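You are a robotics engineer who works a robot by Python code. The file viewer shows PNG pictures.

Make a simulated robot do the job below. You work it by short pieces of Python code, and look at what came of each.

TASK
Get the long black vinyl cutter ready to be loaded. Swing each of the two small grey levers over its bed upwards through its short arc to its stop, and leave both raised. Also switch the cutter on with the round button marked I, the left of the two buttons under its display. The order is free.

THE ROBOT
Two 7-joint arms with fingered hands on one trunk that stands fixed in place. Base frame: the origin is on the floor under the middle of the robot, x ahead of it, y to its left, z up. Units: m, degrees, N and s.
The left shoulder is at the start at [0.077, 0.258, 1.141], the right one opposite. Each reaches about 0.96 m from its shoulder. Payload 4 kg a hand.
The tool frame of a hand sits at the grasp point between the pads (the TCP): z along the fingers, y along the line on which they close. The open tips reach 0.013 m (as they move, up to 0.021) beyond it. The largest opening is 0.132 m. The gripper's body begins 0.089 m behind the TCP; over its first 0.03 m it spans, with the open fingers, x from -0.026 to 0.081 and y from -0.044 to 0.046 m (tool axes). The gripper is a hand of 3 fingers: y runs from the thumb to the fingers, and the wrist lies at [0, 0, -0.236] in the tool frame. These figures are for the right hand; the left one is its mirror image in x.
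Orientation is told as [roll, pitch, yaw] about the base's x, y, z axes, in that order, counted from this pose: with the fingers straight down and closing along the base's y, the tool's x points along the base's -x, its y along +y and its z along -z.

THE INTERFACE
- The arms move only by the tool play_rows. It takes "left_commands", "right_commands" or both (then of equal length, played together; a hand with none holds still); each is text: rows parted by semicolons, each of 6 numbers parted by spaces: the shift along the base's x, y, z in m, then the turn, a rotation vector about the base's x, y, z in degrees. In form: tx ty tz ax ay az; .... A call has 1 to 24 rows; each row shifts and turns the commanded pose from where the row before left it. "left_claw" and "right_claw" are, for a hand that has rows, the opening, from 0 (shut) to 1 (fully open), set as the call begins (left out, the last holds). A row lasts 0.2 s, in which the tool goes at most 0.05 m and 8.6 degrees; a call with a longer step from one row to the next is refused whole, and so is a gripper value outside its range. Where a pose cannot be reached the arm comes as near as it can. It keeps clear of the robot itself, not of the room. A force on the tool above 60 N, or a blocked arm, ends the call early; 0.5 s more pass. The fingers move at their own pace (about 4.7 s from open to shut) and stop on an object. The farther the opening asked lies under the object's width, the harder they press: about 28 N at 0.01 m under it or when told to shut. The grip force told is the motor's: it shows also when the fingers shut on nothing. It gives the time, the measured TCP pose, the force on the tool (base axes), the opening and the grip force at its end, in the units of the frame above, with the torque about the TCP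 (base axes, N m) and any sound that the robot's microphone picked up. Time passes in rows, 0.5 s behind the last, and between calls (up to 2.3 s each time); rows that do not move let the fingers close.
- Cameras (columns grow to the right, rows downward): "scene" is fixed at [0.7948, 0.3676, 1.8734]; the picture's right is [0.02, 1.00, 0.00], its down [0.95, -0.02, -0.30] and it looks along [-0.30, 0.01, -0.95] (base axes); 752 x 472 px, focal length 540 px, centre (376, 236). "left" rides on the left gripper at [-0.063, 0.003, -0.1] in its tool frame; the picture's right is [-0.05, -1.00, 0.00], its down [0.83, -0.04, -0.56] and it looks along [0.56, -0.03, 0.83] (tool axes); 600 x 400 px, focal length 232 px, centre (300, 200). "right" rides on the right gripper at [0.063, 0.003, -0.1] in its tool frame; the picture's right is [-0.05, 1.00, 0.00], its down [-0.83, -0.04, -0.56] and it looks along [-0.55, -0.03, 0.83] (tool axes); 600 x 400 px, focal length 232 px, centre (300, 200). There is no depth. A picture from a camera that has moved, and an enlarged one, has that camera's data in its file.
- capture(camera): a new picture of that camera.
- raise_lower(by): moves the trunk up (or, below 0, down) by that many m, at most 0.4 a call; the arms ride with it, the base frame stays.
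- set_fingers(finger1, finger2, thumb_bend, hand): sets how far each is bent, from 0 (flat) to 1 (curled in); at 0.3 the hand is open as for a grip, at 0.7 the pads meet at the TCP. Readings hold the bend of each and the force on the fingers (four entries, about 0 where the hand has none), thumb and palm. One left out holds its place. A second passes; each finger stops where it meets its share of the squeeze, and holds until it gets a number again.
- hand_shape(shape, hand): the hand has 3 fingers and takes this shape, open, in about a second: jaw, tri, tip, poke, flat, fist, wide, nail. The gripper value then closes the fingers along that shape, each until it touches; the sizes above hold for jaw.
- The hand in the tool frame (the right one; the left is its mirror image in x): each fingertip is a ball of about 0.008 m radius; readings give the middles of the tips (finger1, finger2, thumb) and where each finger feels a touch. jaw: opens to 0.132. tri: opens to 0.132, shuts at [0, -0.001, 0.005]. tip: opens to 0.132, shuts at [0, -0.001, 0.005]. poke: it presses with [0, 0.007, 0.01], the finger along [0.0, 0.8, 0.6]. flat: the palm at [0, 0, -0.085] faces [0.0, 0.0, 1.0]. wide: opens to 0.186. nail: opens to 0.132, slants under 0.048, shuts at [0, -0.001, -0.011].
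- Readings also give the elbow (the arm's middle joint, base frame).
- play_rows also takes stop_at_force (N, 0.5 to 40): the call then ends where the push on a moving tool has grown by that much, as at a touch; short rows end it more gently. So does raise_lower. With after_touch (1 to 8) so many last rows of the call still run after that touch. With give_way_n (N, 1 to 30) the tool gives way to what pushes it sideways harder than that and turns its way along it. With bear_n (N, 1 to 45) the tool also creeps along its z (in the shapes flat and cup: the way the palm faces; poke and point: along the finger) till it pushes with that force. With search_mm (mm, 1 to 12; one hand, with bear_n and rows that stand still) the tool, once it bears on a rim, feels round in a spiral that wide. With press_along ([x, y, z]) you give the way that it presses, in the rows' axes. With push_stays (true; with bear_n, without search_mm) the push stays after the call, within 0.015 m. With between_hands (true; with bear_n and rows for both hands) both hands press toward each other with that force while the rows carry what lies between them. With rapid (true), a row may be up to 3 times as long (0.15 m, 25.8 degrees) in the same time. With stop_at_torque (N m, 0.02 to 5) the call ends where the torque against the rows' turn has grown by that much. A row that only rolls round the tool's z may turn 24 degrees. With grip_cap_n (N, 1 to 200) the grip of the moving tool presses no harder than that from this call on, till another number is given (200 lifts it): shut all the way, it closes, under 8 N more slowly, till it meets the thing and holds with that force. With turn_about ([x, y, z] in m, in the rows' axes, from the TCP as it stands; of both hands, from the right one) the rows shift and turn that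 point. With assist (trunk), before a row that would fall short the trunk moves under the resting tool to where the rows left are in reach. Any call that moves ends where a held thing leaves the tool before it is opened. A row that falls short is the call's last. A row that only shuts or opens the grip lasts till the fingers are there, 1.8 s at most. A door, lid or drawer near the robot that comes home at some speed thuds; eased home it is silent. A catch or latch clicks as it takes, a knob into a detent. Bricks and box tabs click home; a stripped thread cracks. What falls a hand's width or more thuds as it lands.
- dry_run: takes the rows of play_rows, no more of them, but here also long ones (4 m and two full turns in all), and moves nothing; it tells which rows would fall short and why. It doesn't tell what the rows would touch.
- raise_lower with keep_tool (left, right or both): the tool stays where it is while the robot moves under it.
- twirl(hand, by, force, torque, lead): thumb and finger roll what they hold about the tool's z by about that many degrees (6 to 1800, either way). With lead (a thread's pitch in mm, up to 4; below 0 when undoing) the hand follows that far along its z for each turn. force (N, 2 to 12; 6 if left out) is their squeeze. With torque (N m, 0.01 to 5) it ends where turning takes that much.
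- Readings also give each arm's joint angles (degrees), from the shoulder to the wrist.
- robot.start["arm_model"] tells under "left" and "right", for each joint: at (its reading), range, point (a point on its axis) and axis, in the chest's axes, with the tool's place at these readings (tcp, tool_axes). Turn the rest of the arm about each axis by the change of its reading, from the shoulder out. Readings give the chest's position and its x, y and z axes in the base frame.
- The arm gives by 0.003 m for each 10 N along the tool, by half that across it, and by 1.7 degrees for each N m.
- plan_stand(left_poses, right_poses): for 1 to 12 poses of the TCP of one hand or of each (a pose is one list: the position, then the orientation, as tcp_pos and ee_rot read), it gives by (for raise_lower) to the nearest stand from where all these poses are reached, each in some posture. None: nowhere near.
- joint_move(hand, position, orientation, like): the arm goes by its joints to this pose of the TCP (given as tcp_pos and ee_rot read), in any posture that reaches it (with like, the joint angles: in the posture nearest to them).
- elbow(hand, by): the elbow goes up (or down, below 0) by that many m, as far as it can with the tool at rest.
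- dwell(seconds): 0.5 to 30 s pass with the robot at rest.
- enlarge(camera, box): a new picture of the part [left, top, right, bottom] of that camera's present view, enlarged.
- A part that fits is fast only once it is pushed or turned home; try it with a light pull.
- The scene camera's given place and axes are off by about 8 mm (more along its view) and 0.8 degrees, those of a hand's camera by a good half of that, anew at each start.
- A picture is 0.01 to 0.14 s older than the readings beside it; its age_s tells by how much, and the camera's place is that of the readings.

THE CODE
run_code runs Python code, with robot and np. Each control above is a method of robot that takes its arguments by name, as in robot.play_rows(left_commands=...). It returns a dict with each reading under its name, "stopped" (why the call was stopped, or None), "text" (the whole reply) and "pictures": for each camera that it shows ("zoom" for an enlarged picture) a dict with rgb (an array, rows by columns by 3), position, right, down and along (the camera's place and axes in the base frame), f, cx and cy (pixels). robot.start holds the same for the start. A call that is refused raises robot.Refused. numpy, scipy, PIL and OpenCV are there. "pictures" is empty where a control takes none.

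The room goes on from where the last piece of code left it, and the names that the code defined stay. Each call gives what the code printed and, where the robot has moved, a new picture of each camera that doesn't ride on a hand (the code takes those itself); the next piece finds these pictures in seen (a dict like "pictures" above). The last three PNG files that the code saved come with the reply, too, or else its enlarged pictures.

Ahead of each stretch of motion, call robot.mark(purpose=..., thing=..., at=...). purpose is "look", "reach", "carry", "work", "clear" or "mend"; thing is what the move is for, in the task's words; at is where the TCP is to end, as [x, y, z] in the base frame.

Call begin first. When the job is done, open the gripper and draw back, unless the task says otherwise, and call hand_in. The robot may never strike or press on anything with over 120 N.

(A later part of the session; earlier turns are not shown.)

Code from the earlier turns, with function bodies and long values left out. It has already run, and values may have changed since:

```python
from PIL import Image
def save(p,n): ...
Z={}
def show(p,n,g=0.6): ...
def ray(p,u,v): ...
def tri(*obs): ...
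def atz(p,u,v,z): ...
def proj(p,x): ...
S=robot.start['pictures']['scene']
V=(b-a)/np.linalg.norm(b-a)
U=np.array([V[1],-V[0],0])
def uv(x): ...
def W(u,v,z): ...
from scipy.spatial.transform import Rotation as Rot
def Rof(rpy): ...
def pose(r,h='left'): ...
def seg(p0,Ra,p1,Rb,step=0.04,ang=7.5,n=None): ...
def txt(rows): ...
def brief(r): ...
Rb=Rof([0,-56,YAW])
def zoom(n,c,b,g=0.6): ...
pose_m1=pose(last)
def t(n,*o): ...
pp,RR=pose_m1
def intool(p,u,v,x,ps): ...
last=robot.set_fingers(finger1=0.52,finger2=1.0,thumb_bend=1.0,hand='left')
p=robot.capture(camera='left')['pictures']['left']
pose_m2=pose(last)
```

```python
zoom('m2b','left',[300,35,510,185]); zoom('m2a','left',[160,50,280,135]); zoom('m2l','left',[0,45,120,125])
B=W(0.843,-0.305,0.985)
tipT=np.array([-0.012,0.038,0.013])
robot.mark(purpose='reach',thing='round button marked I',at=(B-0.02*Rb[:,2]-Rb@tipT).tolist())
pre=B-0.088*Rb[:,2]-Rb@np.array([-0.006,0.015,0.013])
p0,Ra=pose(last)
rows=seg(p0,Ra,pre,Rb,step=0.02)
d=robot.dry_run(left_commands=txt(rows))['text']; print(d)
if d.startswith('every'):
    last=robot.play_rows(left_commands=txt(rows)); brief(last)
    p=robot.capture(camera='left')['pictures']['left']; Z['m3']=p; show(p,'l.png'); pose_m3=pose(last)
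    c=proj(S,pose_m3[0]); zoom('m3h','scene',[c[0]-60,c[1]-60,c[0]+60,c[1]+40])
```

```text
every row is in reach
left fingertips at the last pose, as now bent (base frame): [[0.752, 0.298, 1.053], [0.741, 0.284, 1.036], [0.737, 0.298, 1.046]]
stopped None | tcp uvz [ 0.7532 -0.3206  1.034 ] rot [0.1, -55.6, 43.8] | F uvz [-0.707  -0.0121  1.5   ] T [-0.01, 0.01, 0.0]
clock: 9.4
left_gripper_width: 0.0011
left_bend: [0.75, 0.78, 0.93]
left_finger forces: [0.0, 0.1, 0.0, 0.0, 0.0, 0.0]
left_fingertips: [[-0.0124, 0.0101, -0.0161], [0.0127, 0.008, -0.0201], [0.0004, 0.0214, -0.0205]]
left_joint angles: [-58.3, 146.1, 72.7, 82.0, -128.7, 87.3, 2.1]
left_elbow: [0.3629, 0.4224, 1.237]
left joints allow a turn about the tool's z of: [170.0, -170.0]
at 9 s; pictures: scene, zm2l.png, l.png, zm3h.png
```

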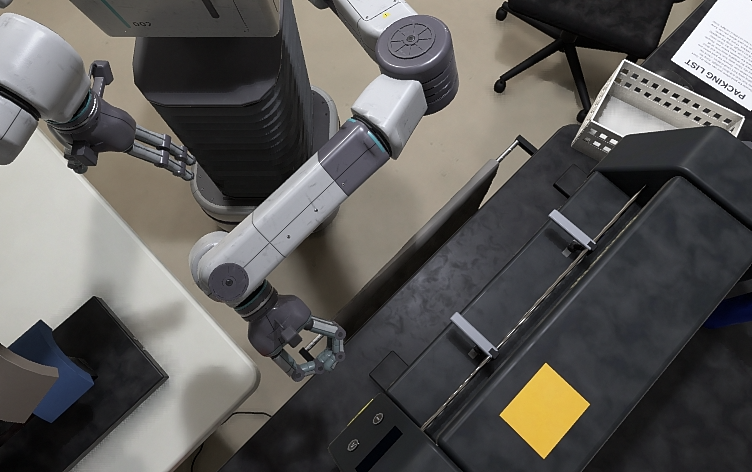

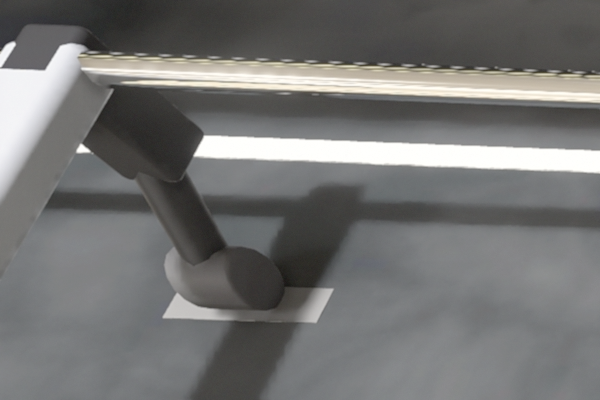

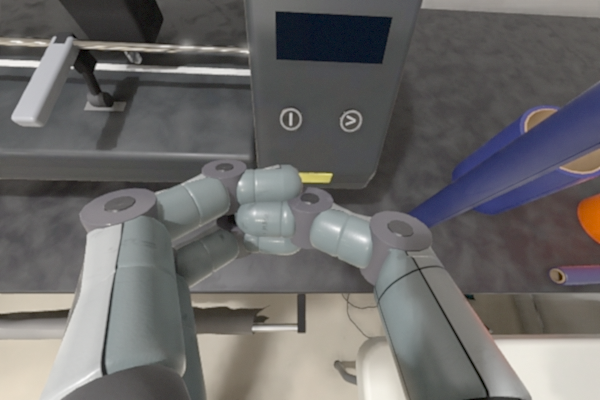

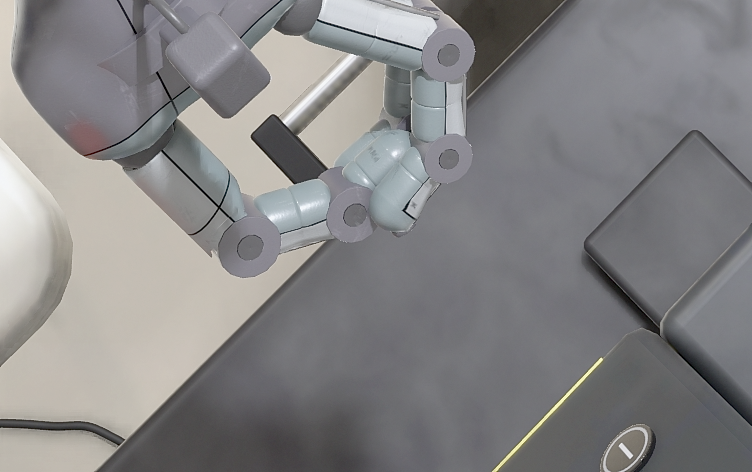

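```python
robot.mark(purpose='mend',thing='tangled fingers of the left hand',at=list(last['left_tcp_pos']))
last=robot.hand_shape(shape='jaw',hand='left'); brief(last)
p=robot.capture(camera='left')['pictures']['left']; Z['m3']=p; show(p,'l.png'); pose_m3=pose(last)
zoom('m3b','left',[210,0,435,150]); zoom('m3a','left',[0,25,165,135])
```

```text
stopped None | tcp uvz [ 0.7532 -0.3198  1.0333] rot [-0.1, -55.6, 43.8] | F uvz [-0.2036 -0.4985  0.5   ] T [0.02, -0.01, 0.0]
clock: 10.3
left_gripper_width: 0.1322
left_bend: [0.32, 0.31, 0.32]
left_finger forces: [0.1, 0.0, 0.0, 0.1, 0.0, 0.0]
left_fingertips: [[-0.0122, 0.0713, 0.007], [0.0116, 0.0719, 0.006], [0.0003, -0.0696, 0.0061]]
left_joint angles: [-58.4, 146.1, 72.7, 82.0, -128.8, 87.1, 2.2]
left_elbow: [0.3597, 0.4218, 1.2395]
at 10 s; pictures: scene, l.png, zm3b.png, zm3a.png
```

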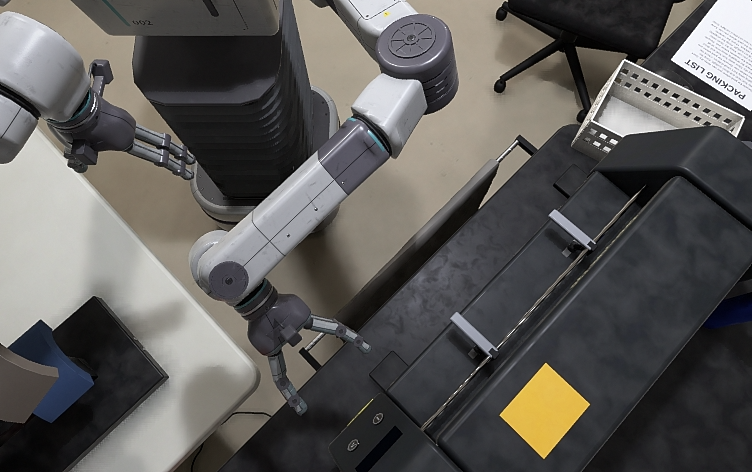

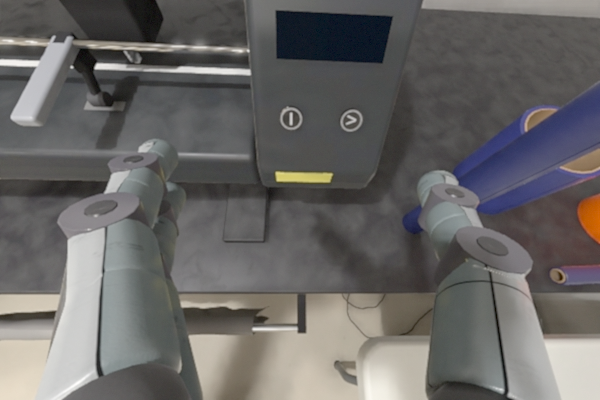

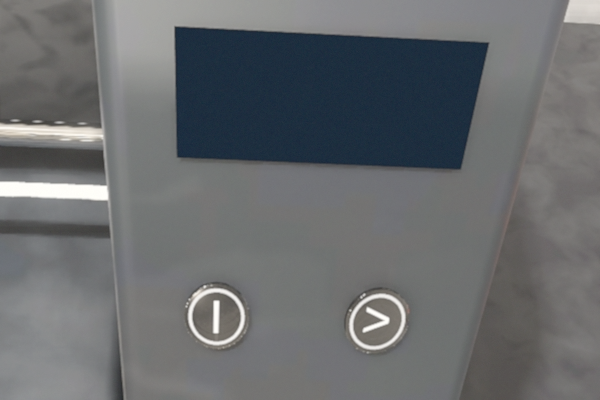

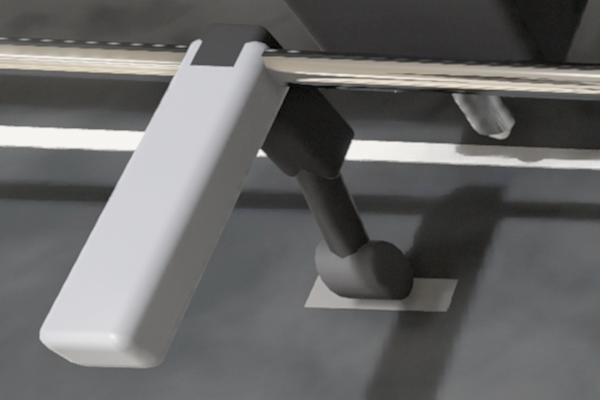

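```python
from PIL import ImageDraw
def mark_img(p,pts,n,rad=0.008,g=0.6):
    im=Image.fromarray((255*(p['rgb']/255.)**g).astype(np.uint8)); d=ImageDraw.Draw(im)
    for x in pts:
        c=proj(p,x); r=p['f']*rad/((x-p['position'])@p['along'])
        d.ellipse([c[0]-r,c[1]-r,c[0]+r,c[1]+r],outline=(255,0,0)); d.point([c[0],c[1]],fill=(255,0,0)); print(n,c,r)
    im.save(n)
tipsT=np.array([[-0.012,0.074,0.005],[0.012,0.074,0.005],[0,-0.075,0.004]])
pp,RR=pose_m3
tw=[pp+RR@x for x in tipsT]
p=zoom('m3s','scene',[265,325,405,425]); mark_img(p,tw,'zm3s.png')
p=zoom('m3t','left',[385,145,520,235]); mark_img(p,tw[2:],'zm3t.png')
p=zoom('m3f','left',[95,125,230,215]); mark_img(p,tw[:2],'zm3f.png')
print(RR.T@(p['position']-pp))
```

```text
zm3s.png [524.4664 131.8922] 24.95988523414237
zm3s.png [496.6105 107.5217] 24.312451156928564
zm3s.png [167.037  458.8182] 25.610465855107325
zm3t.png [249.5054 215.5007] 66.7153498722568
zm3f.png [249.5816 147.4625] 72.53213878808991
zm3f.png [308.8726 328.8048] 64.9315714890979
[-0.0617  0.0033 -0.1008]
at 10 s; pictures: zm3s.png, zm3t.png, zm3f.png
```

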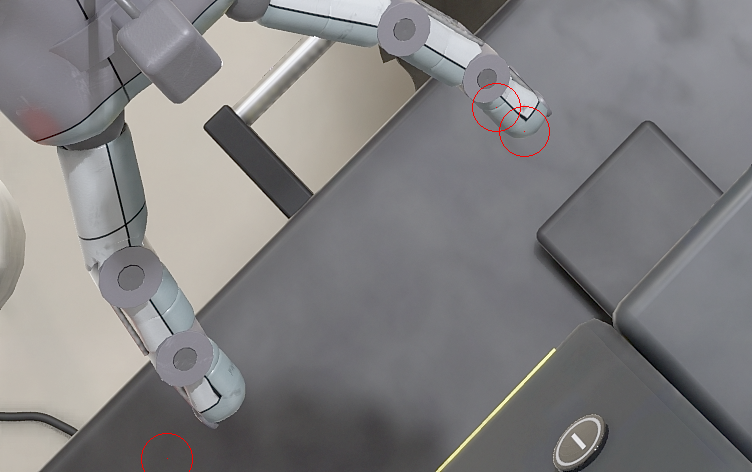

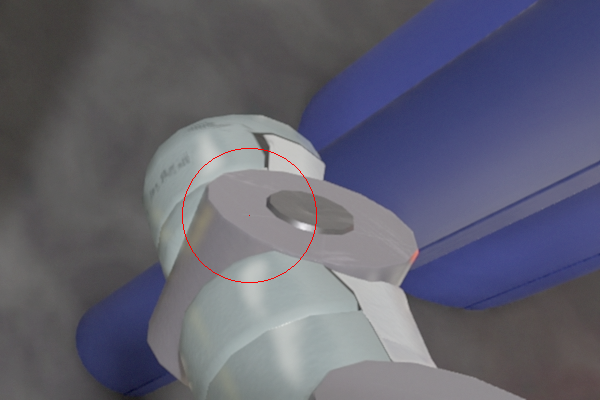

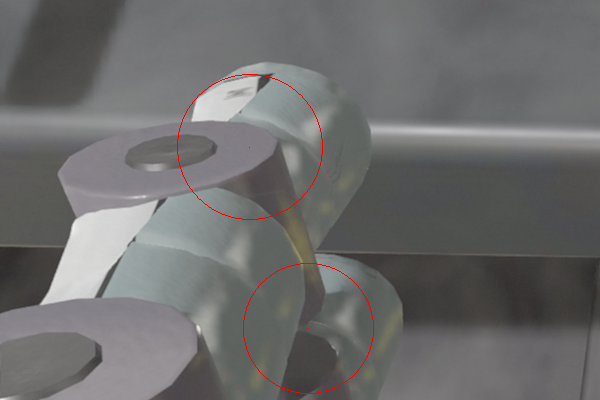

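View /workdir/runs/start0/zm2b.png

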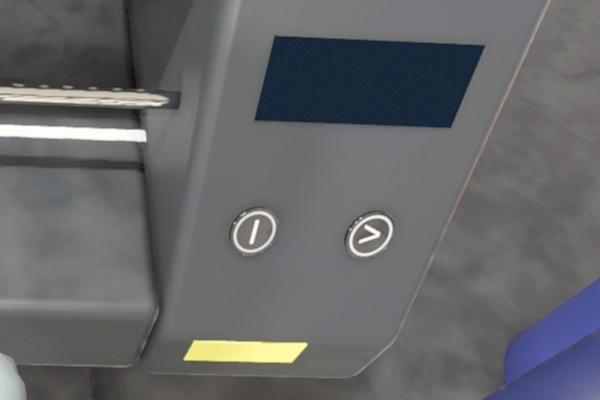

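View /workdir/runs/start0/zm2a.png

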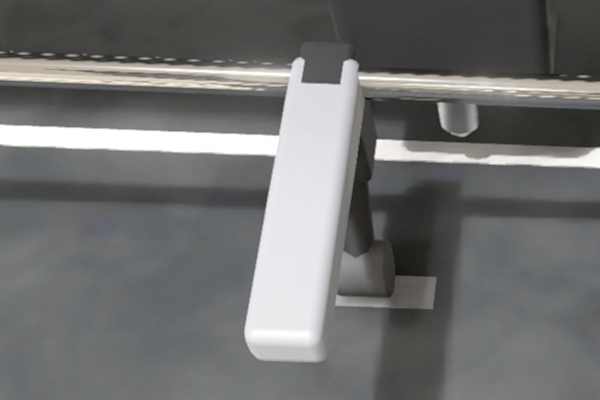

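```python
from scipy.optimize import least_squares
Z['left0']=left0
def kind(n):
    p=Z[n]
    if np.linalg.norm(p['position']-S['position'])<1e-3: return 0
    if np.linalg.norm(p['position']-right0['position'])<0.02: return 2
    return 1
def corr(p,e):
    M=np.c_[p['right'],p['down'],p['along']]
    M2=M@Rot.from_rotvec(e[3:]).as_matrix()
    return dict(p,position=p['position']+M@e[:3],right=M2[:,0],down=M2[:,1],along=M2[:,2])
OBS={
'I':[('c',337,182),('m2b',254,232),('m3b',216,317)],
'V':[('c',203,326),('m2b',369,235),('m3b',378,321)],
'dbl':[('c',430,219),('m2b',255,120),('m3b',177,157)],
'dtl':[('c',474,265),('m2b',275,36),('m3b',175,26)],
'dbr':[('c',212,454),('m2b',451,127),('m3b',461,169)],
'ytl':[('c',311,77),('m2b',193,340),('m3',275,171.5)],
'ytr':[('c',174,221),('m2b',307,343),('m3',333,173.5)],
'aTip':[('a',222,123),('m2a',284,332),('m3a',84,336)],
'aNL':[('a',448,309),('m2a',302,82),('m3a',191,65)],
'aNR':[('a',424,336),('m2a',340,84),('m3a',235,66)],
'pa1':[('a',304,348),('m2a',433,309),('m3a',447,311)],
'pa2':[('a',334,378),('m2a',436,277),('m3a',458,280)],
'pb1':[('b',297,370),('m2l',317,323)],
'pb2':[('b',329,398),('m2l',334,289)],
'bNR':[('b',446,321),('m2l',46,70)],
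'bNL':[('b',468,298),('m2l',1,68)],
'foot1':[('s1',331,193),('l1',327,287)],
'foot2':[('s1',254,270),('l1',364,236)],
'bask':[('s1',322,125),('l1',347,340)],
'bedc':[('s1',421,226),('l1',133,196)],
'j1':[('m2h',293,342),('m2',400,229)],
'j2':[('m2h',405,313),('m2',311,198)],
'j3':[('m2h',517,124),('m2',119,204)],
'j4':[('m2h',515,245),('m2',223,167)],
}
ps0=pose(robot.start)
def tw_(ps,x): return ps[0]+ps[1]@np.array(x)
KN=[('lh',96,360,tw_(ps0,[0.0003,-0.0749,0.0041])),('lh',634,392,tw_(ps0,[-0.0118,0.074,0.0048])),
('left0',451,194,tw_(ps0,[0.0003,-0.0749,0.0041])),('left0',147,161,tw_(ps0,[-0.0118,0.074,0.0048])),
('m2h',455,299,tw_(pose_m2,[-0.0124,0.0101,-0.0161])),('m2',282,185,tw_(pose_m2,[-0.0124,0.0101,-0.0161]))]
def BA():
    global E,P
    names=list(OBS); x0=np.r_[np.zeros(18),np.concatenate([tri(*[(Z[c],u,v) for c,u,v in OBS[n]])[0] for n in names])]
    sig=np.r_[[.006,.006,.01],np.radians([.6]*3),[.0035]*3,np.radians([.35]*3),[.0035]*3,np.radians([.35]*3)]
    def res(x):
        C={}
        def cam(c):
            if c not in C: k=kind(c); C[c]=corr(Z[c],x[6*k:6*k+6])
            return C[c]
        out=[x[:18]/sig]
        def rr(c,u,v,X,s):
            p=cam(c); w=(X-p['position'])@p['along']; return (proj(p,X)-[u,v])*w/p['f']/s
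        for i,n in enumerate(names):
            X=x[18+3*i:21+3*i]
            for c,u,v in OBS[n]: out.append(rr(c,u,v,X,0.002 if c in('l1','s1') else 0.0007))
        for c,u,v,X in KN: out.append(rr(c,u,v,X,0.001))
        return np.concatenate(out)
    s=least_squares(res,x0,loss='soft_l1',x_scale=0.01)
    E=s.x[:18].reshape(3,6); P={n:s.x[18+3*i:21+3*i] for i,n in enumerate(names)}
    print('cost',s.cost,len(s.fun),'max',np.abs(s.fun).max()); print(np.c_[E[:,:3]*1000,np.degrees(E[:,3:])])
    for n in names: print(n,uv(P[n]))
    print(s.fun[-2*len(KN):])
def C(n): return corr(Z[n],E[kind(n)])
BA()
print('bTip',uv(atz(C('b'),240,135,P['aTip'][2])))
```

```text
cost 14.575137213686267 150 max 1.9741891127661717
[[ 2.3143 11.8451  3.4171  0.0545 -0.5051 -0.9335]
 [-4.3187  0.1549  5.2737 -0.2112  0.0377  0.1913]
 [ 0.      0.      0.     -0.      0.     -0.    ]]
I [ 0.8506 -0.308   0.9698]
V [ 0.8523 -0.3627  0.9694]
dbl [ 0.8747 -0.2957  1.0087]
dtl [ 0.89   -0.2955  1.0339]
dbr [ 0.8768 -0.38    1.0083]
ytl [ 0.8238 -0.2928  0.919 ]
ytr [ 0.8249 -0.3532  0.9185]
aTip [ 0.8227 -0.1096  0.9902]
aNL [ 0.8994 -0.1027  0.9933]
aNR [ 0.8998 -0.1124  0.9932]
pa1 [ 0.8825 -0.1275  0.9336]
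pa2 [ 0.8942 -0.1274  0.9339]
pb1 [0.8771 0.1233 0.9339]
pb2 [0.8894 0.1237 0.9337]
bNR [0.8944 0.1382 0.9939]
bNL [0.8943 0.1482 0.9939]
foot1 [0.7712 0.3696 0.771 ]
foot2 [0.7711 0.3039 0.7709]
bask [0.7385 0.4089 0.7582]
bedc [0.8213 0.2868 0.9386]
j1 [ 0.6723 -0.2318  1.1198]
j2 [ 0.6859 -0.2032  1.1103]
j3 [ 0.673  -0.1482  1.1311]
j4 [ 0.6942 -0.1697  1.1168]
[ 1.5915 -1.0712  0.4393  0.3961 -0.4687  1.1095 -0.7534  0.1308 -1.0694
  1.8413  0.987  -0.6917]
bTip [0.8171 0.1408 0.9902]
at 10 s; pictures: none, as the robot has not moved
```

```python
B=P['I'].copy(); print(B)
YAW=45.0
Rb=Rof([0,-57,YAW])
thT=np.array([0,-0.045,0.012])
robot.mark(purpose='reach',thing='round button marked I',at=(B-0.033*Rb[:,2]-Rb@thT).tolist())
p0,Ra=pose(last)
rows=seg(p0,Ra,B-0.033*Rb[:,2]-Rb@thT,Rb,n=10)
d=robot.dry_run(left_commands=txt(rows+[np.r_[0.035*Rb[:,2],0,0,0]]))['text']; print(d)
if d.startswith('every'):
    last=robot.play_rows(left_commands=txt(rows),left_claw=0.55); brief(last)
    p=robot.capture(camera='left')['pictures']['left']; Z['m4']=p; show(p,'l.png'); pose_m4=pose(last)
    th=tw_(pose_m4,last['left_fingertips'][2]); f1=tw_(pose_m4,last['left_fingertips'][0]); print('thumb',uv(th))
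    zoom('m4s','scene',[325,370,425,435]); mark_img(C('m4s'),[th,f1,B],'zm4s.png')
    c=proj(C('m4'),(th+B)/2); zoom('m4b','left',[c[0]-75,c[1]-50,c[0]+75,c[1]+50]); mark_img(C('m4b'),[th,B],'zm4b.png')
```

```text
[0.8257 0.3695 0.9698]
every row is in reach
left fingertips at the last pose, as now bent (base frame): [[0.746, 0.456, 0.983], [0.736, 0.447, 0.963], [0.841, 0.351, 0.973]]
stopped None | tcp uvz [ 0.8121 -0.2621  0.9927] rot [-0.1, -57.2, 45.1] | F uvz [-0.9203  0.0549  0.5   ] T [-0.03, 0.04, 0.02]
clock: 12.8
left_gripper_width: 0.0728
left_bend: [0.48, 0.48, 0.48]
left_finger forces: [0.0, 0.0, 0.0, 0.0, 0.0, 0.0]
left_fingertips: [[-0.0125, 0.0444, 0.0055], [0.0121, 0.0441, 0.0054], [0.0005, -0.0463, 0.0041]]
left_joint angles: [-56.5, 139.2, 64.0, 83.9, -130.8, 79.2, 4.2]
left_elbow: [0.3375, 0.4578, 1.2303]
left joints allow a turn about the tool's z of: [180.0, -170.0]
thumb [ 0.8161 -0.3084  0.9901]
zm4s.png [283.5842 232.6563] 37.461280656118305
zm4s.png [609.2153 -50.4626] 37.12855418560589
zm4s.png [397.0711 351.8091] 36.934642925679285
zm4b.png [348.9115 278.0385] 61.779193139724185
zm4b.png [267.7772 140.3986] 48.68792630178304
at 13 s; pictures: scene, l.png, zm4s.png, zm4b.png
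```

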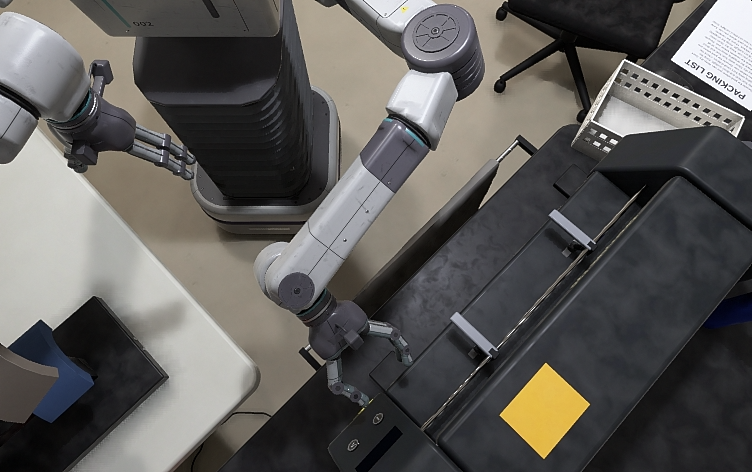

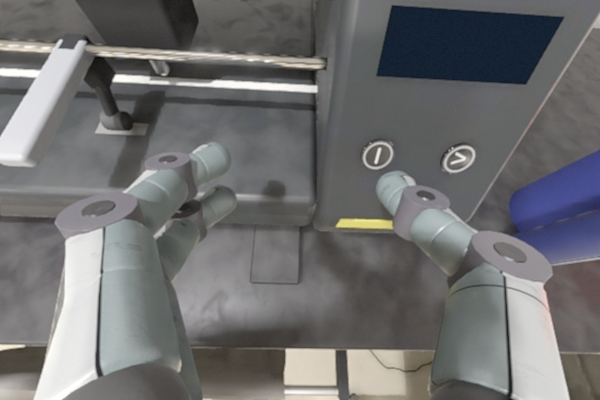

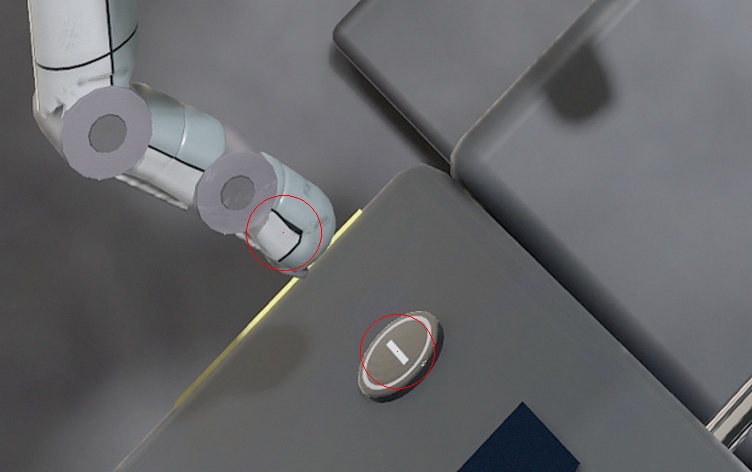

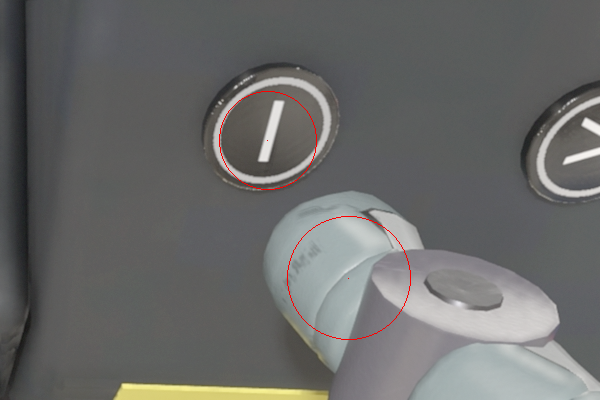

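```python
Bt=B+W(0,-0.0005,0.001)
dirn=(Bt-th)/np.linalg.norm(Bt-th); print(uv(dirn),np.linalg.norm(Bt-th))
robot.mark(purpose='work',thing='round button marked I',at=(pose_m4[0]+0.036*dirn).tolist())
rows=[np.r_[0.005*dirn,0,0,0]]*5+[np.r_[0.002*dirn,0,0,0]]*11+[np.r_[-0.016*dirn,0,0,0]]*2
last=robot.play_rows(left_commands=txt(rows),stop_at_force=7,after_touch=2); brief(last)
p=robot.capture(camera='left')['pictures']['left']; Z['m5']=p; show(p,'l.png'); pose_m5=pose(last)
zoom('m5s','scene',[320,380,460,472])
```

```text
[ 0.8729 -0.0033 -0.4879] 0.039515047130024836
stopped None | tcp uvz [ 0.8142 -0.2619  0.9924] rot [-0.2, -57.3, 45.1] | F uvz [-0.4937 -0.0792  0.    ] T [0.0, 0.0, -0.02]
clock: 16.8
left_gripper_width: 0.0727
left_bend: [0.48, 0.48, 0.48]
left_finger forces: [0.1, 0.0, 0.1, 0.0, 0.1, 0.0]
left_fingertips: [[-0.0125, 0.0444, 0.0055], [0.0121, 0.0441, 0.0054], [0.0005, -0.0463, 0.0041]]
left_joint angles: [-55.8, 139.8, 62.5, 83.3, -130.0, 78.2, 4.6]
left_elbow: [0.3397, 0.4564, 1.2343]
left joints allow a turn about the tool's z of: [180.0, -170.0]
a touch in row 13; it went on from row 17
heard: click
at 17 s; pictures: scene, l.png, zm5s.png
```

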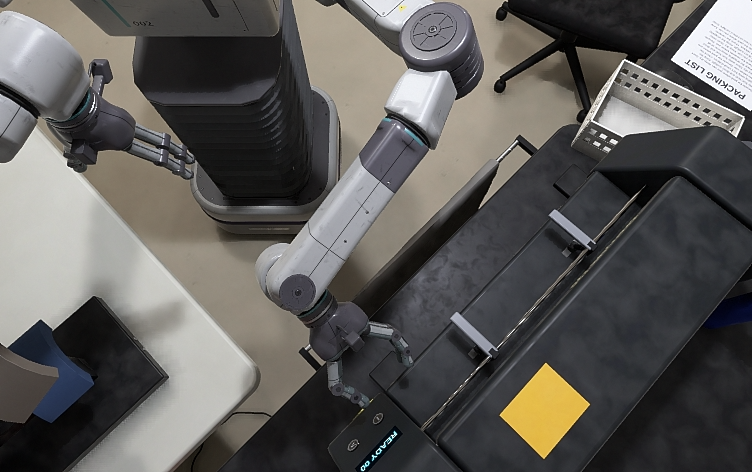

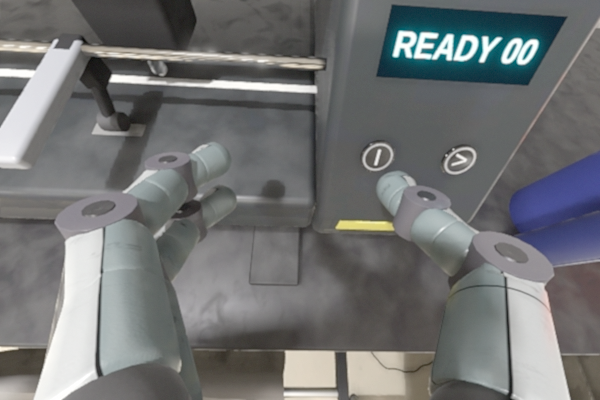

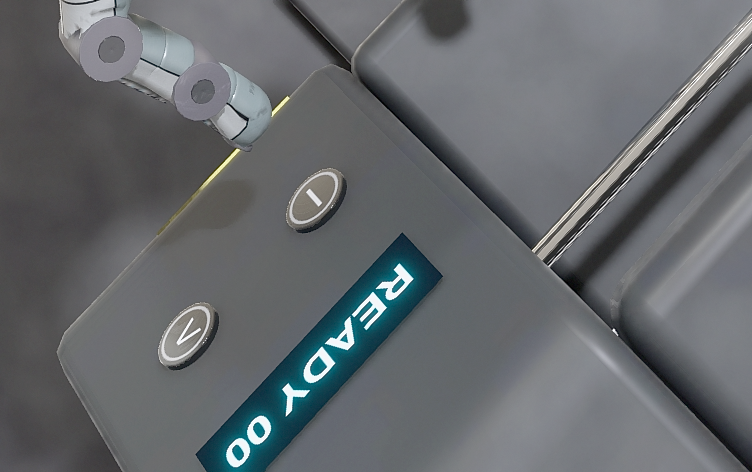

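```python
from scipy.spatial.transform import Slerp
thT=np.array([0.0003,-0.0463,0.0041])
Rl=Rof([0,-82,45.2]); Rl=Rot.from_rotvec(np.radians(12)*Rl[:,2]).as_matrix()@Rl
def bez(pts,Ra,Rb_,n):
    pts=[np.array(p) for p in pts]
    sl=Slerp([0,1],Rot.from_matrix([Ra,Rb_])); out=[]
    for i in range(n+1):
        s=i/n; s=0.5*s+0.5*(3*s*s-2*s**3); q=pts
        while len(q)>1: q=[(1-s)*a+s*b for a,b in zip(q,q[1:])]
        out.append((q[0],sl(s).as_matrix()))
    return out
def rows_of(path): return [seg(a[0],a[1],b[0],b[1],n=1)[0] for a,b in zip(path,path[1:])]
def tcp_for(thumb): return thumb-Rl@thT
p0,Ra=pose(last)
preA=tcp_for(W(0.802,-0.1095,0.959))
path=bez([p0,W(0.765,-0.245,1.0),W(0.765,-0.075,0.972),preA],Ra,Rl,11)
for q in path: print(uv(q[0]),uv(tw_(q,thT)),uv(tw_(q,[-0.012,0.044,0.0055])),uv(tw_(q,[0.012,0.044,0.0055])))
rowsA=rows_of(path)
more=[preA]+[tcp_for(W(*x)) for x in [(0.836,-0.109,0.96),(0.838,-0.109,1.01),(0.86,-0.109,1.04),(0.79,-0.109,1.0),(0.79,0.02,0.98),(0.797,0.141,0.96),(0.831,0.141,0.96),(0.833,0.141,1.01),(0.855,0.141,1.04),(0.76,0.141,1.02)]]
print(robot.dry_run(left_commands=txt(rowsA+rows_of([(m,Rl) for m in more])))['text'])
```

```text
[ 0.8142 -0.2619  0.9924] [ 0.8182 -0.3081  0.99  ] [ 0.8246 -0.2177  0.9994] [ 0.8116 -0.218   0.9792]
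[ 0.8062 -0.2576  0.9934] [ 0.8102 -0.3038  0.9905] [ 0.8166 -0.2135  1.0012] [ 0.8042 -0.2135  0.9807]
[ 0.797  -0.2475  0.9937] [ 0.8007 -0.2937  0.9902] [ 0.8073 -0.2037  1.0026] [ 0.7955 -0.2032  0.9816]
[ 0.7881 -0.2302  0.9928] [ 0.7917 -0.2764  0.9886] [ 0.7983 -0.1866  1.0029] [ 0.7874 -0.1857  0.9816]
[ 0.7809 -0.2059  0.9904] [ 0.7844 -0.2519  0.9854] [ 0.791  -0.1625  1.0019] [ 0.781  -0.1611  0.9802]
[ 0.7764 -0.1764  0.9868] [ 0.7798 -0.2224  0.9809] [ 0.7862 -0.1334  0.9998] [ 0.7773 -0.1314  0.9776]
[ 0.775  -0.1452  0.9825] [ 0.7784 -0.1911  0.9757] [ 0.7845 -0.1027  0.997 ] [ 0.7767 -0.1     0.9744]
[ 0.7767 -0.1162  0.9782] [ 0.7801 -0.1619  0.9704] [ 0.7859 -0.0741  0.994 ] [ 0.7791 -0.0709  0.9712]
[ 0.781  -0.0927  0.9744] [ 0.7844 -0.1383  0.9658] [ 0.7896 -0.051   0.9916] [ 0.784  -0.0472  0.9686]
[ 0.7868 -0.0765  0.9717] [ 0.7902 -0.1219  0.9623] [ 0.795  -0.0352  0.99  ] [ 0.7903 -0.031   0.9669]
[ 0.793  -0.0677  0.9701] [ 0.7965 -0.1129  0.9601] [ 0.8008 -0.0267  0.9893] [ 0.7969 -0.0221  0.9661]
[ 0.7984 -0.0643  0.9694] [ 0.802  -0.1095  0.959 ] [ 0.8059 -0.0236  0.9893] [ 0.8025 -0.0187  0.9661]
left hand would fall short: row 17, 18, 19, 20, 21 (row 17: joint 2, 5 at its end (1 is at the shoulder); short by 0.084 m and 1.0 degrees; another posture of the arm reaches the last pose; with assist the robot looks for a place from which the rows are in reach)
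left fingertips at the last pose, as now bent (base frame): [[0.393, 0.694, 1.052], [0.387, 0.695, 1.028], [0.45, 0.63, 1.022]]
at 17 s; pictures: scene
```

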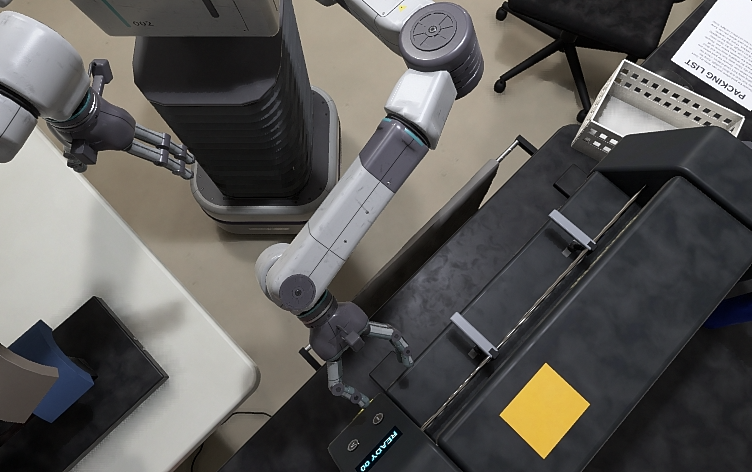

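```python
def Rlev(yaw,pitch,roll):
    R=Rof([0,-90+pitch,yaw]); return Rot.from_rotvec(np.radians(roll)*R[:,2]).as_matrix()@R
A_pts=[(0.836,-0.109,0.96),(0.838,-0.109,1.01),(0.86,-0.109,1.04),(0.79,-0.109,1.0)]
B_pts=[(0.797,0.141,0.96),(0.831,0.141,0.96),(0.833,0.141,1.01),(0.855,0.141,1.04),(0.76,0.141,1.02)]
for yaw,pitch,roll in [(55,8,12),(65,8,12),(75,8,12),(35,8,12),(25,8,12),(45,8,30),(45,8,50),(45,15,12),(45,8,0),(60,8,30),(45,8,90)]:
    R2=Rlev(yaw,pitch,roll)
    pa=[(preA,Rl)]+[(tcp_for(W(*x)),Rl) for x in A_pts]+[(W(*x)-R2@thT,R2) for x in B_pts]
    print(yaw,pitch,roll,robot.dry_run(left_commands=txt(rowsA+rows_of(pa)))['text'].split('\n')[0][:170])
```

```text
55 8 12 every row is in reach
65 8 12 every row is in reach
75 8 12 every row is in reach
35 8 12 left hand would fall short: row 16, 17, 18, 19, 20 (row 16: joint 2, 5 at its end (1 is at the shoulder); short by 0.136 m and 6.0 degrees; another posture of the arm rea
25 8 12 left hand would fall short: row 16, 17, 18, 19, 20 (row 16: joint 2, 5 at its end (1 is at the shoulder); short by 0.159 m and 14.0 degrees; another posture of the arm re
45 8 30 left hand would fall short: row 16, 17, 18, 19, 20 (row 16: joint 2, 5 at its end (1 is at the shoulder); short by 0.076 m and 6.0 degrees; another posture of the arm rea
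45 8 50 left hand would fall short: row 16, 17, 18, 19, 20 (row 16: joint 2, 5 at its end (1 is at the shoulder); short by 0.071 m and 12.0 degrees; another posture of the arm re
45 15 12 left hand would fall short: row 16, 17, 18, 19, 20 (row 16: joint 2, 5 at its end (1 is at the shoulder); short by 0.073 m and 2.0 degrees; another posture of the arm rea
45 8 0 left hand would fall short: row 16, 17, 18, 19, 20 (row 16: joint 2, 5 at its end (1 is at the shoulder); short by 0.088 m and 4.0 degrees; another posture of the arm rea
60 8 30 every row is in reach
45 8 90 left hand would fall short: row 16, 17, 18, 19, 20 (row 16: joint 2, 5 at its end (1 is at the shoulder); short by 0.042 m and 16.0 degrees; another posture of the arm re
at 17 s; pictures: scene
```

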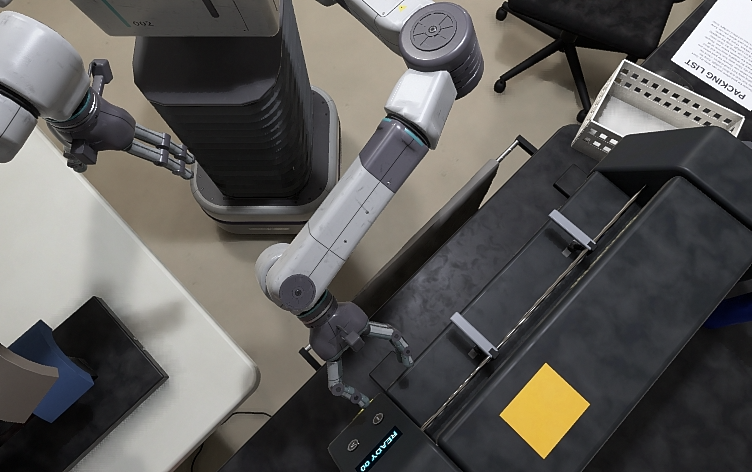

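```python
RlA=Rlev(56,8,12); RlB=Rlev(67,8,12)
preA=W(0.804,-0.112,0.959)-RlA@thT
path=bez([p0,W(0.765,-0.245,1.0),W(0.765,-0.085,0.972),preA],Ra,RlA,10)
rowsA=rows_of(path)
pa=[(preA,RlA)]+[(W(*x)-RlA@thT,RlA) for x in A_pts]+[(W(*x)-RlB@thT,RlB) for x in B_pts]
d=robot.dry_run(left_commands=txt(rowsA+rows_of(pa)))['text']; print(d)
if d.startswith('every'):
    robot.mark(purpose='reach',thing='right grey lever',at=(W(0.837,-0.109,0.961)-RlA@thT).tolist())
    last=robot.play_rows(left_commands=txt(rowsA)); brief(last)
    p=robot.capture(camera='left')['pictures']['left']; Z['m6']=p; show(p,'l.png'); pose_m6=pose(last)
    th=tw_(pose_m6,last['left_fingertips'][2]); print('thumb',uv(th))
    zoom('m6s','scene',[410,280,530,375]); mark_img(C('m6s'),[th,P['aTip']],'zm6s.png')
    c=proj(C('m6'),P['aTip']); zoom('m6a','left',[c[0]-120,c[1]-70,c[0]+120,c[1]+90]); mark_img(C('m6a'),[th,P['aTip'],P['aNL'],P['aNR']],'zm6a.png')
```

```text
every row is in reach
left fingertips at the last pose, as now bent (base frame): [[0.373, 0.668, 1.052], [0.367, 0.667, 1.029], [0.45, 0.63, 1.022]]
stopped None | tcp uvz [ 0.7909 -0.0707  0.9715] rot [55.2, -75.7, 0.0] | F uvz [-0.2731 -0.5705 -0.4   ] T [0.0, 0.0, 0.0]
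clock: 19.2
left_gripper_width: 0.0727
left_bend: [0.48, 0.48, 0.48]
left_finger forces: [0.0, 0.0, 0.0, 0.0, 0.0, 0.0]
left_fingertips: [[-0.0125, 0.0444, 0.0055], [0.0121, 0.0441, 0.0054], [0.0005, -0.0463, 0.0041]]
left_joint angles: [-42.3, 130.5, 34.0, 112.7, -152.8, 97.5, 22.7]
left_elbow: [0.2837, 0.5042, 1.2544]
left joints allow a turn about the tool's z of: [200.0, -160.0]
thumb [ 0.8029 -0.1144  0.961 ]
zm6s.png [232.1336 160.9419] 23.648547637687876
zm6s.png [295.9187 179.8001] 24.48945269955251
zm6a.png [318.9387 353.5844] 39.05310584883014
zm6a.png [300.0527 176.348 ] 40.45329686834921
zm6a.png [249.9858  51.7339] 27.462722220621746
zm6a.png [285.2062  47.7067] 27.79242141637995
at 19 s; pictures: scene, l.png, zm6s.png, zm6a.png
```

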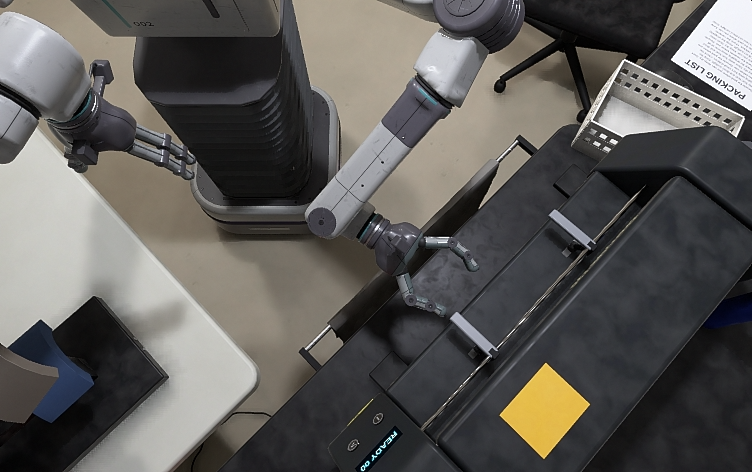

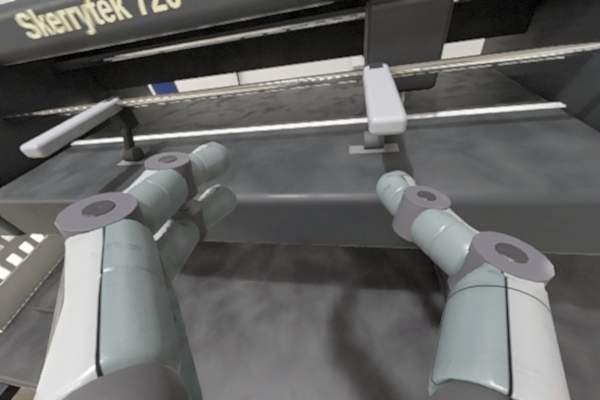

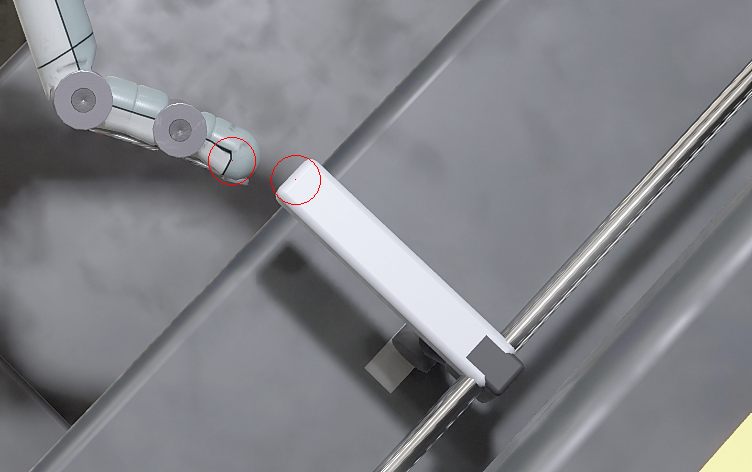

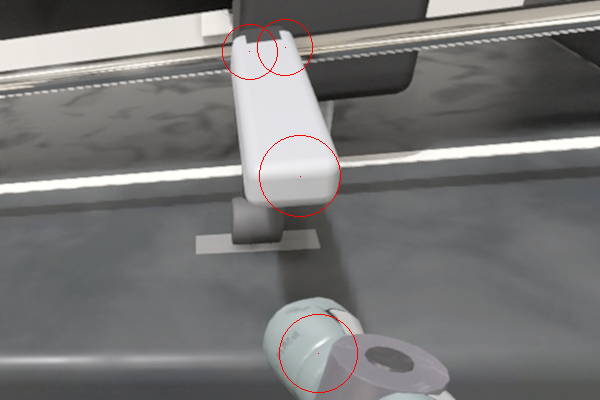

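```python
zoom('m6b','left',[0,80,165,190])
def arc(H,deg,r=0.069,d=0.014):
    t_=np.radians(deg); du=-r*np.cos(t_)-d*np.sin(t_)
    return W(H[0]+du,H[1]+0.021*du,H[2]+r*np.sin(t_)-d*np.cos(t_))
HA=(0.907,-0.1073,0.987)
p0,Ra=pose(last)
q0=arc(HA,-7)+0.001*U-RlA@thT
last=robot.play_rows(left_commands=txt(seg(preA,RlA,q0,RlA,n=4))); brief(last)
print('thumb',uv(tw_(pose(last),last['left_fingertips'][2])))
if last['stopped'] is None and np.linalg.norm(last['left_ft_force'])<2.5:
    degs=list(np.linspace(-7,13,7)[1:])+list(13+2.2*np.arange(1,19))
    robot.mark(purpose='work',thing='right grey lever',at=(arc(HA,40)-RlA@thT).tolist())
    rows=rows_of([(q0,RlA)]+[(arc(HA,g)-RlA@thT,RlA) for g in degs])
    last=robot.play_rows(left_commands=txt(rows),stop_at_force=8); brief(last)
pose_m7=pose(last); th=tw_(pose_m7,last['left_fingertips'][2]); print('thumb',uv(th))
p=robot.capture(camera='left')['pictures']['left']; Z['m7']=p; show(p,'l.png')
zoom('m7s','scene',[410,280,530,375])
```

```text
stopped None | tcp uvz [ 0.8305 -0.0673  0.9748] rot [54.9, -75.7, 0.5] | F uvz [ 0.3547 -0.0646  0.6   ] T [0.0, -0.03, 0.0]
clock: 20.3
left_gripper_width: 0.0727
left_bend: [0.48, 0.48, 0.48]
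left_finger forces: [0.0, 0.1, 0.0, 0.1, 0.0, 0.1]
left_fingertips: [[-0.0125, 0.0444, 0.0055], [0.0121, 0.0441, 0.0054], [0.0005, -0.0463, 0.0041]]
left_joint angles: [-41.9, 129.5, 32.8, 107.5, -153.7, 91.9, 20.6]
left_elbow: [0.28, 0.5109, 1.2553]
left joints allow a turn about the tool's z of: [200.0, -160.0]
thumb [ 0.8427 -0.1109  0.9644]
stopped stopped in row 21 (left hand): the force on the tool changed by as much as was asked; the commanded pose now lies on the row's line, as far along as the tool got | tcp uvz [ 0.834  -0.0665  1.0299] rot [55.2, -75.1, 0.0] | F uvz [-2.26   -0.1803 -1.4   ] T [0.03, 0.07, -0.08]
clock: 25.0
left_gripper_width: 0.0733
left_bend: [0.48, 0.48, 0.48]
left_finger forces: [0.1, 0.0, 0.0, 0.0, 2.5, 0.1]
left_fingertips: [[-0.0125, 0.0444, 0.0055], [0.0121, 0.0441, 0.0054], [0.0001, -0.0453, 0.0057]]
left_touch: [-, -, [-0.0057, -0.0499, 0.0137]]
left_joint angles: [-33.5, 127.1, 32.6, 109.1, -151.0, 90.7, 13.0]
left_elbow: [0.2501, 0.5188, 1.2736]
left joints allow a turn about the tool's z of: [200.0, -170.0]
stopped in row 21 (left hand): the force on the tool changed by as much as was asked; the commanded pose now lies on the row's line, as far along as the tool got
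thumb [ 0.8474 -0.1089  1.0194]
at 25 s; pictures: scene, zm6b.png, l.png, zm7s.png
```

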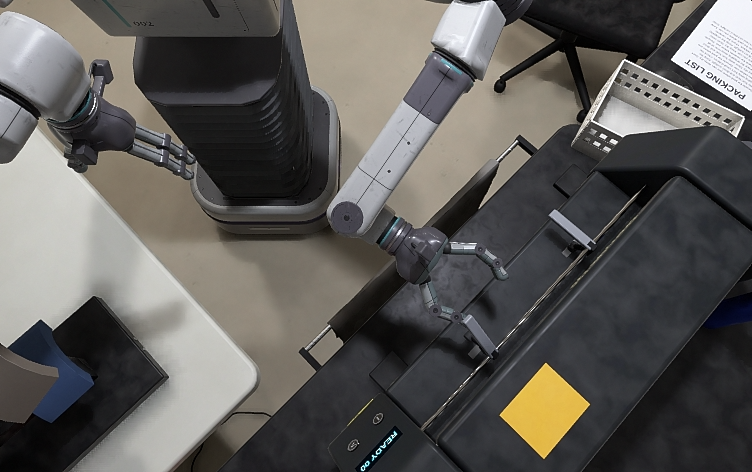

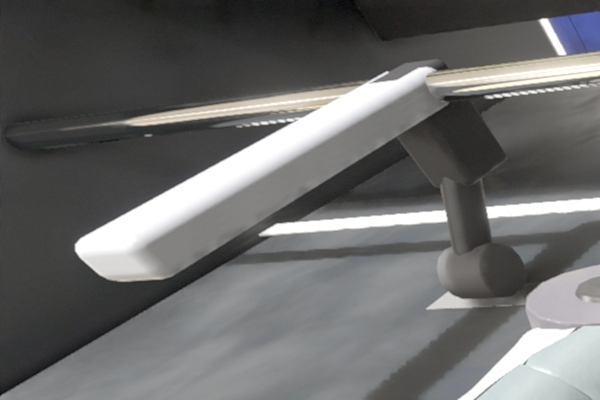

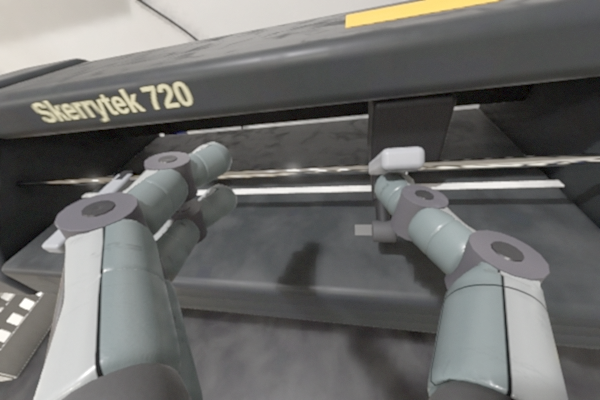

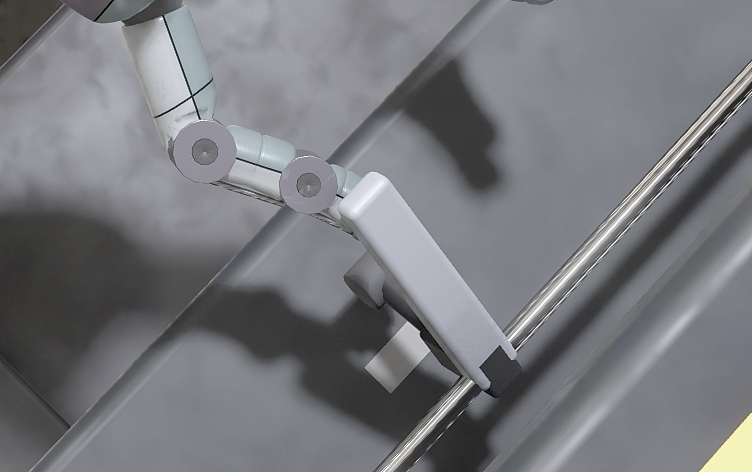

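```python
zoom('m7a','left',[320,125,485,250])
OBS['aTip'].append(('m6a',292,166)); OBS['aNL'].append(('m6a',247,43)); OBS['aNR'].append(('m6a',282,39))
OBS['pa1'].append(('m6a',319,248)); OBS['pa2'].append(('m6a',317,229))
OBS['I'].append(('m4b',271,131))
OBS['bTip']=[('b',240,135),('m6b',104,247)]
OBS['aUp']=[('m7s',362,195),('m7',403,149)]
KN.append(('m6s',230,156,tw_(pose_m6,thT))); KN.append(('m6a',312,346,tw_(pose_m6,thT))); KN.append(('m4s',293,228,tw_(pose_m4,thT)))
BA()
def atv(p,u,v,vv):
    o,d=ray(p,u,v);return o+d*(vv-o@V)/(d@V)
def atu(p,u,v,uu):
    o,d=ray(p,u,v);return o+d*(uu-o@U)/(d@U)
rod=atz(C('m7s'),520,325,0.987); print('rod a',uv(rod), uv(atu(C('m3a'),280,70,rod@U)), uv(atu(C('m6a'),310,48,rod@U)))
rodb=atz(C('b'),503,292,0.987); print('rod b',uv(rodb), uv(atu(C('m6b'),440,82,rodb@U)))
for n in ['aTip','aUp']:
    x=uv(P[n]); print(n,np.degrees(np.arctan2(x[2]-0.987,rod@U-x[0])),np.hypot(x[2]-0.987,rod@U-x[0]))
```

```text
cost 23.55234424851092 176 max 2.265039703530388
[[ 1.4959  7.6427  1.6669 -0.2284 -0.4899 -0.9213]
 [-3.1997  1.2453  3.8278  0.1522 -0.0598  0.4222]
 [-0.      0.     -0.     -0.     -0.      0.    ]]
I [ 0.8508 -0.3092  0.9714]
V [ 0.8525 -0.3641  0.9704]
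dbl [ 0.8747 -0.2969  1.0103]
dtl [ 0.8899 -0.2966  1.0357]
dbr [ 0.8768 -0.3815  1.0096]
ytl [ 0.8242 -0.2939  0.92  ]
ytr [ 0.8253 -0.3545  0.919 ]
aTip [ 0.823  -0.1101  0.9922]
aNL [ 0.8996 -0.1037  0.996 ]
aNR [ 0.9    -0.1134  0.9959]
pa1 [ 0.8829 -0.1284  0.9363]
pa2 [ 0.8944 -0.1285  0.937 ]
pb1 [0.8773 0.121  0.9384]
pb2 [0.8896 0.1214 0.9383]
bNR [0.8944 0.1361 0.9981]
bNL [0.8943 0.1459 0.9982]
foot1 [0.773  0.3648 0.7747]
foot2 [0.7727 0.2986 0.7763]
bask [0.7406 0.403  0.763 ]
bedc [0.8222 0.2831 0.9419]
j1 [ 0.6714 -0.2326  1.1207]
j2 [ 0.6852 -0.2039  1.1109]
j3 [ 0.6723 -0.1484  1.1314]
j4 [ 0.6937 -0.1702  1.1173]
bTip [0.8172 0.1393 0.9925]
aUp [ 0.841  -0.1106  1.0492]
[ 2.1588 -0.3695  0.8428  1.0928 -2.265   0.5046 -0.6526  0.307  -0.4033
  2.0691  0.1136 -1.0519  1.0488  1.05   -0.0295  0.9096 -1.2318  0.223 ]
rod a [ 0.9057 -0.0914  0.987 ] [ 0.9057 -0.118   0.9915] [ 0.9057 -0.1217  0.9913]
rod b [0.9013 0.1599 0.987 ] [0.9013 0.1308 0.9934]
aTip 3.5955681232798224 0.08284186263274373
aUp 43.86806603087158 0.08972697782934151
at 25 s; pictures: zm7a.png
```

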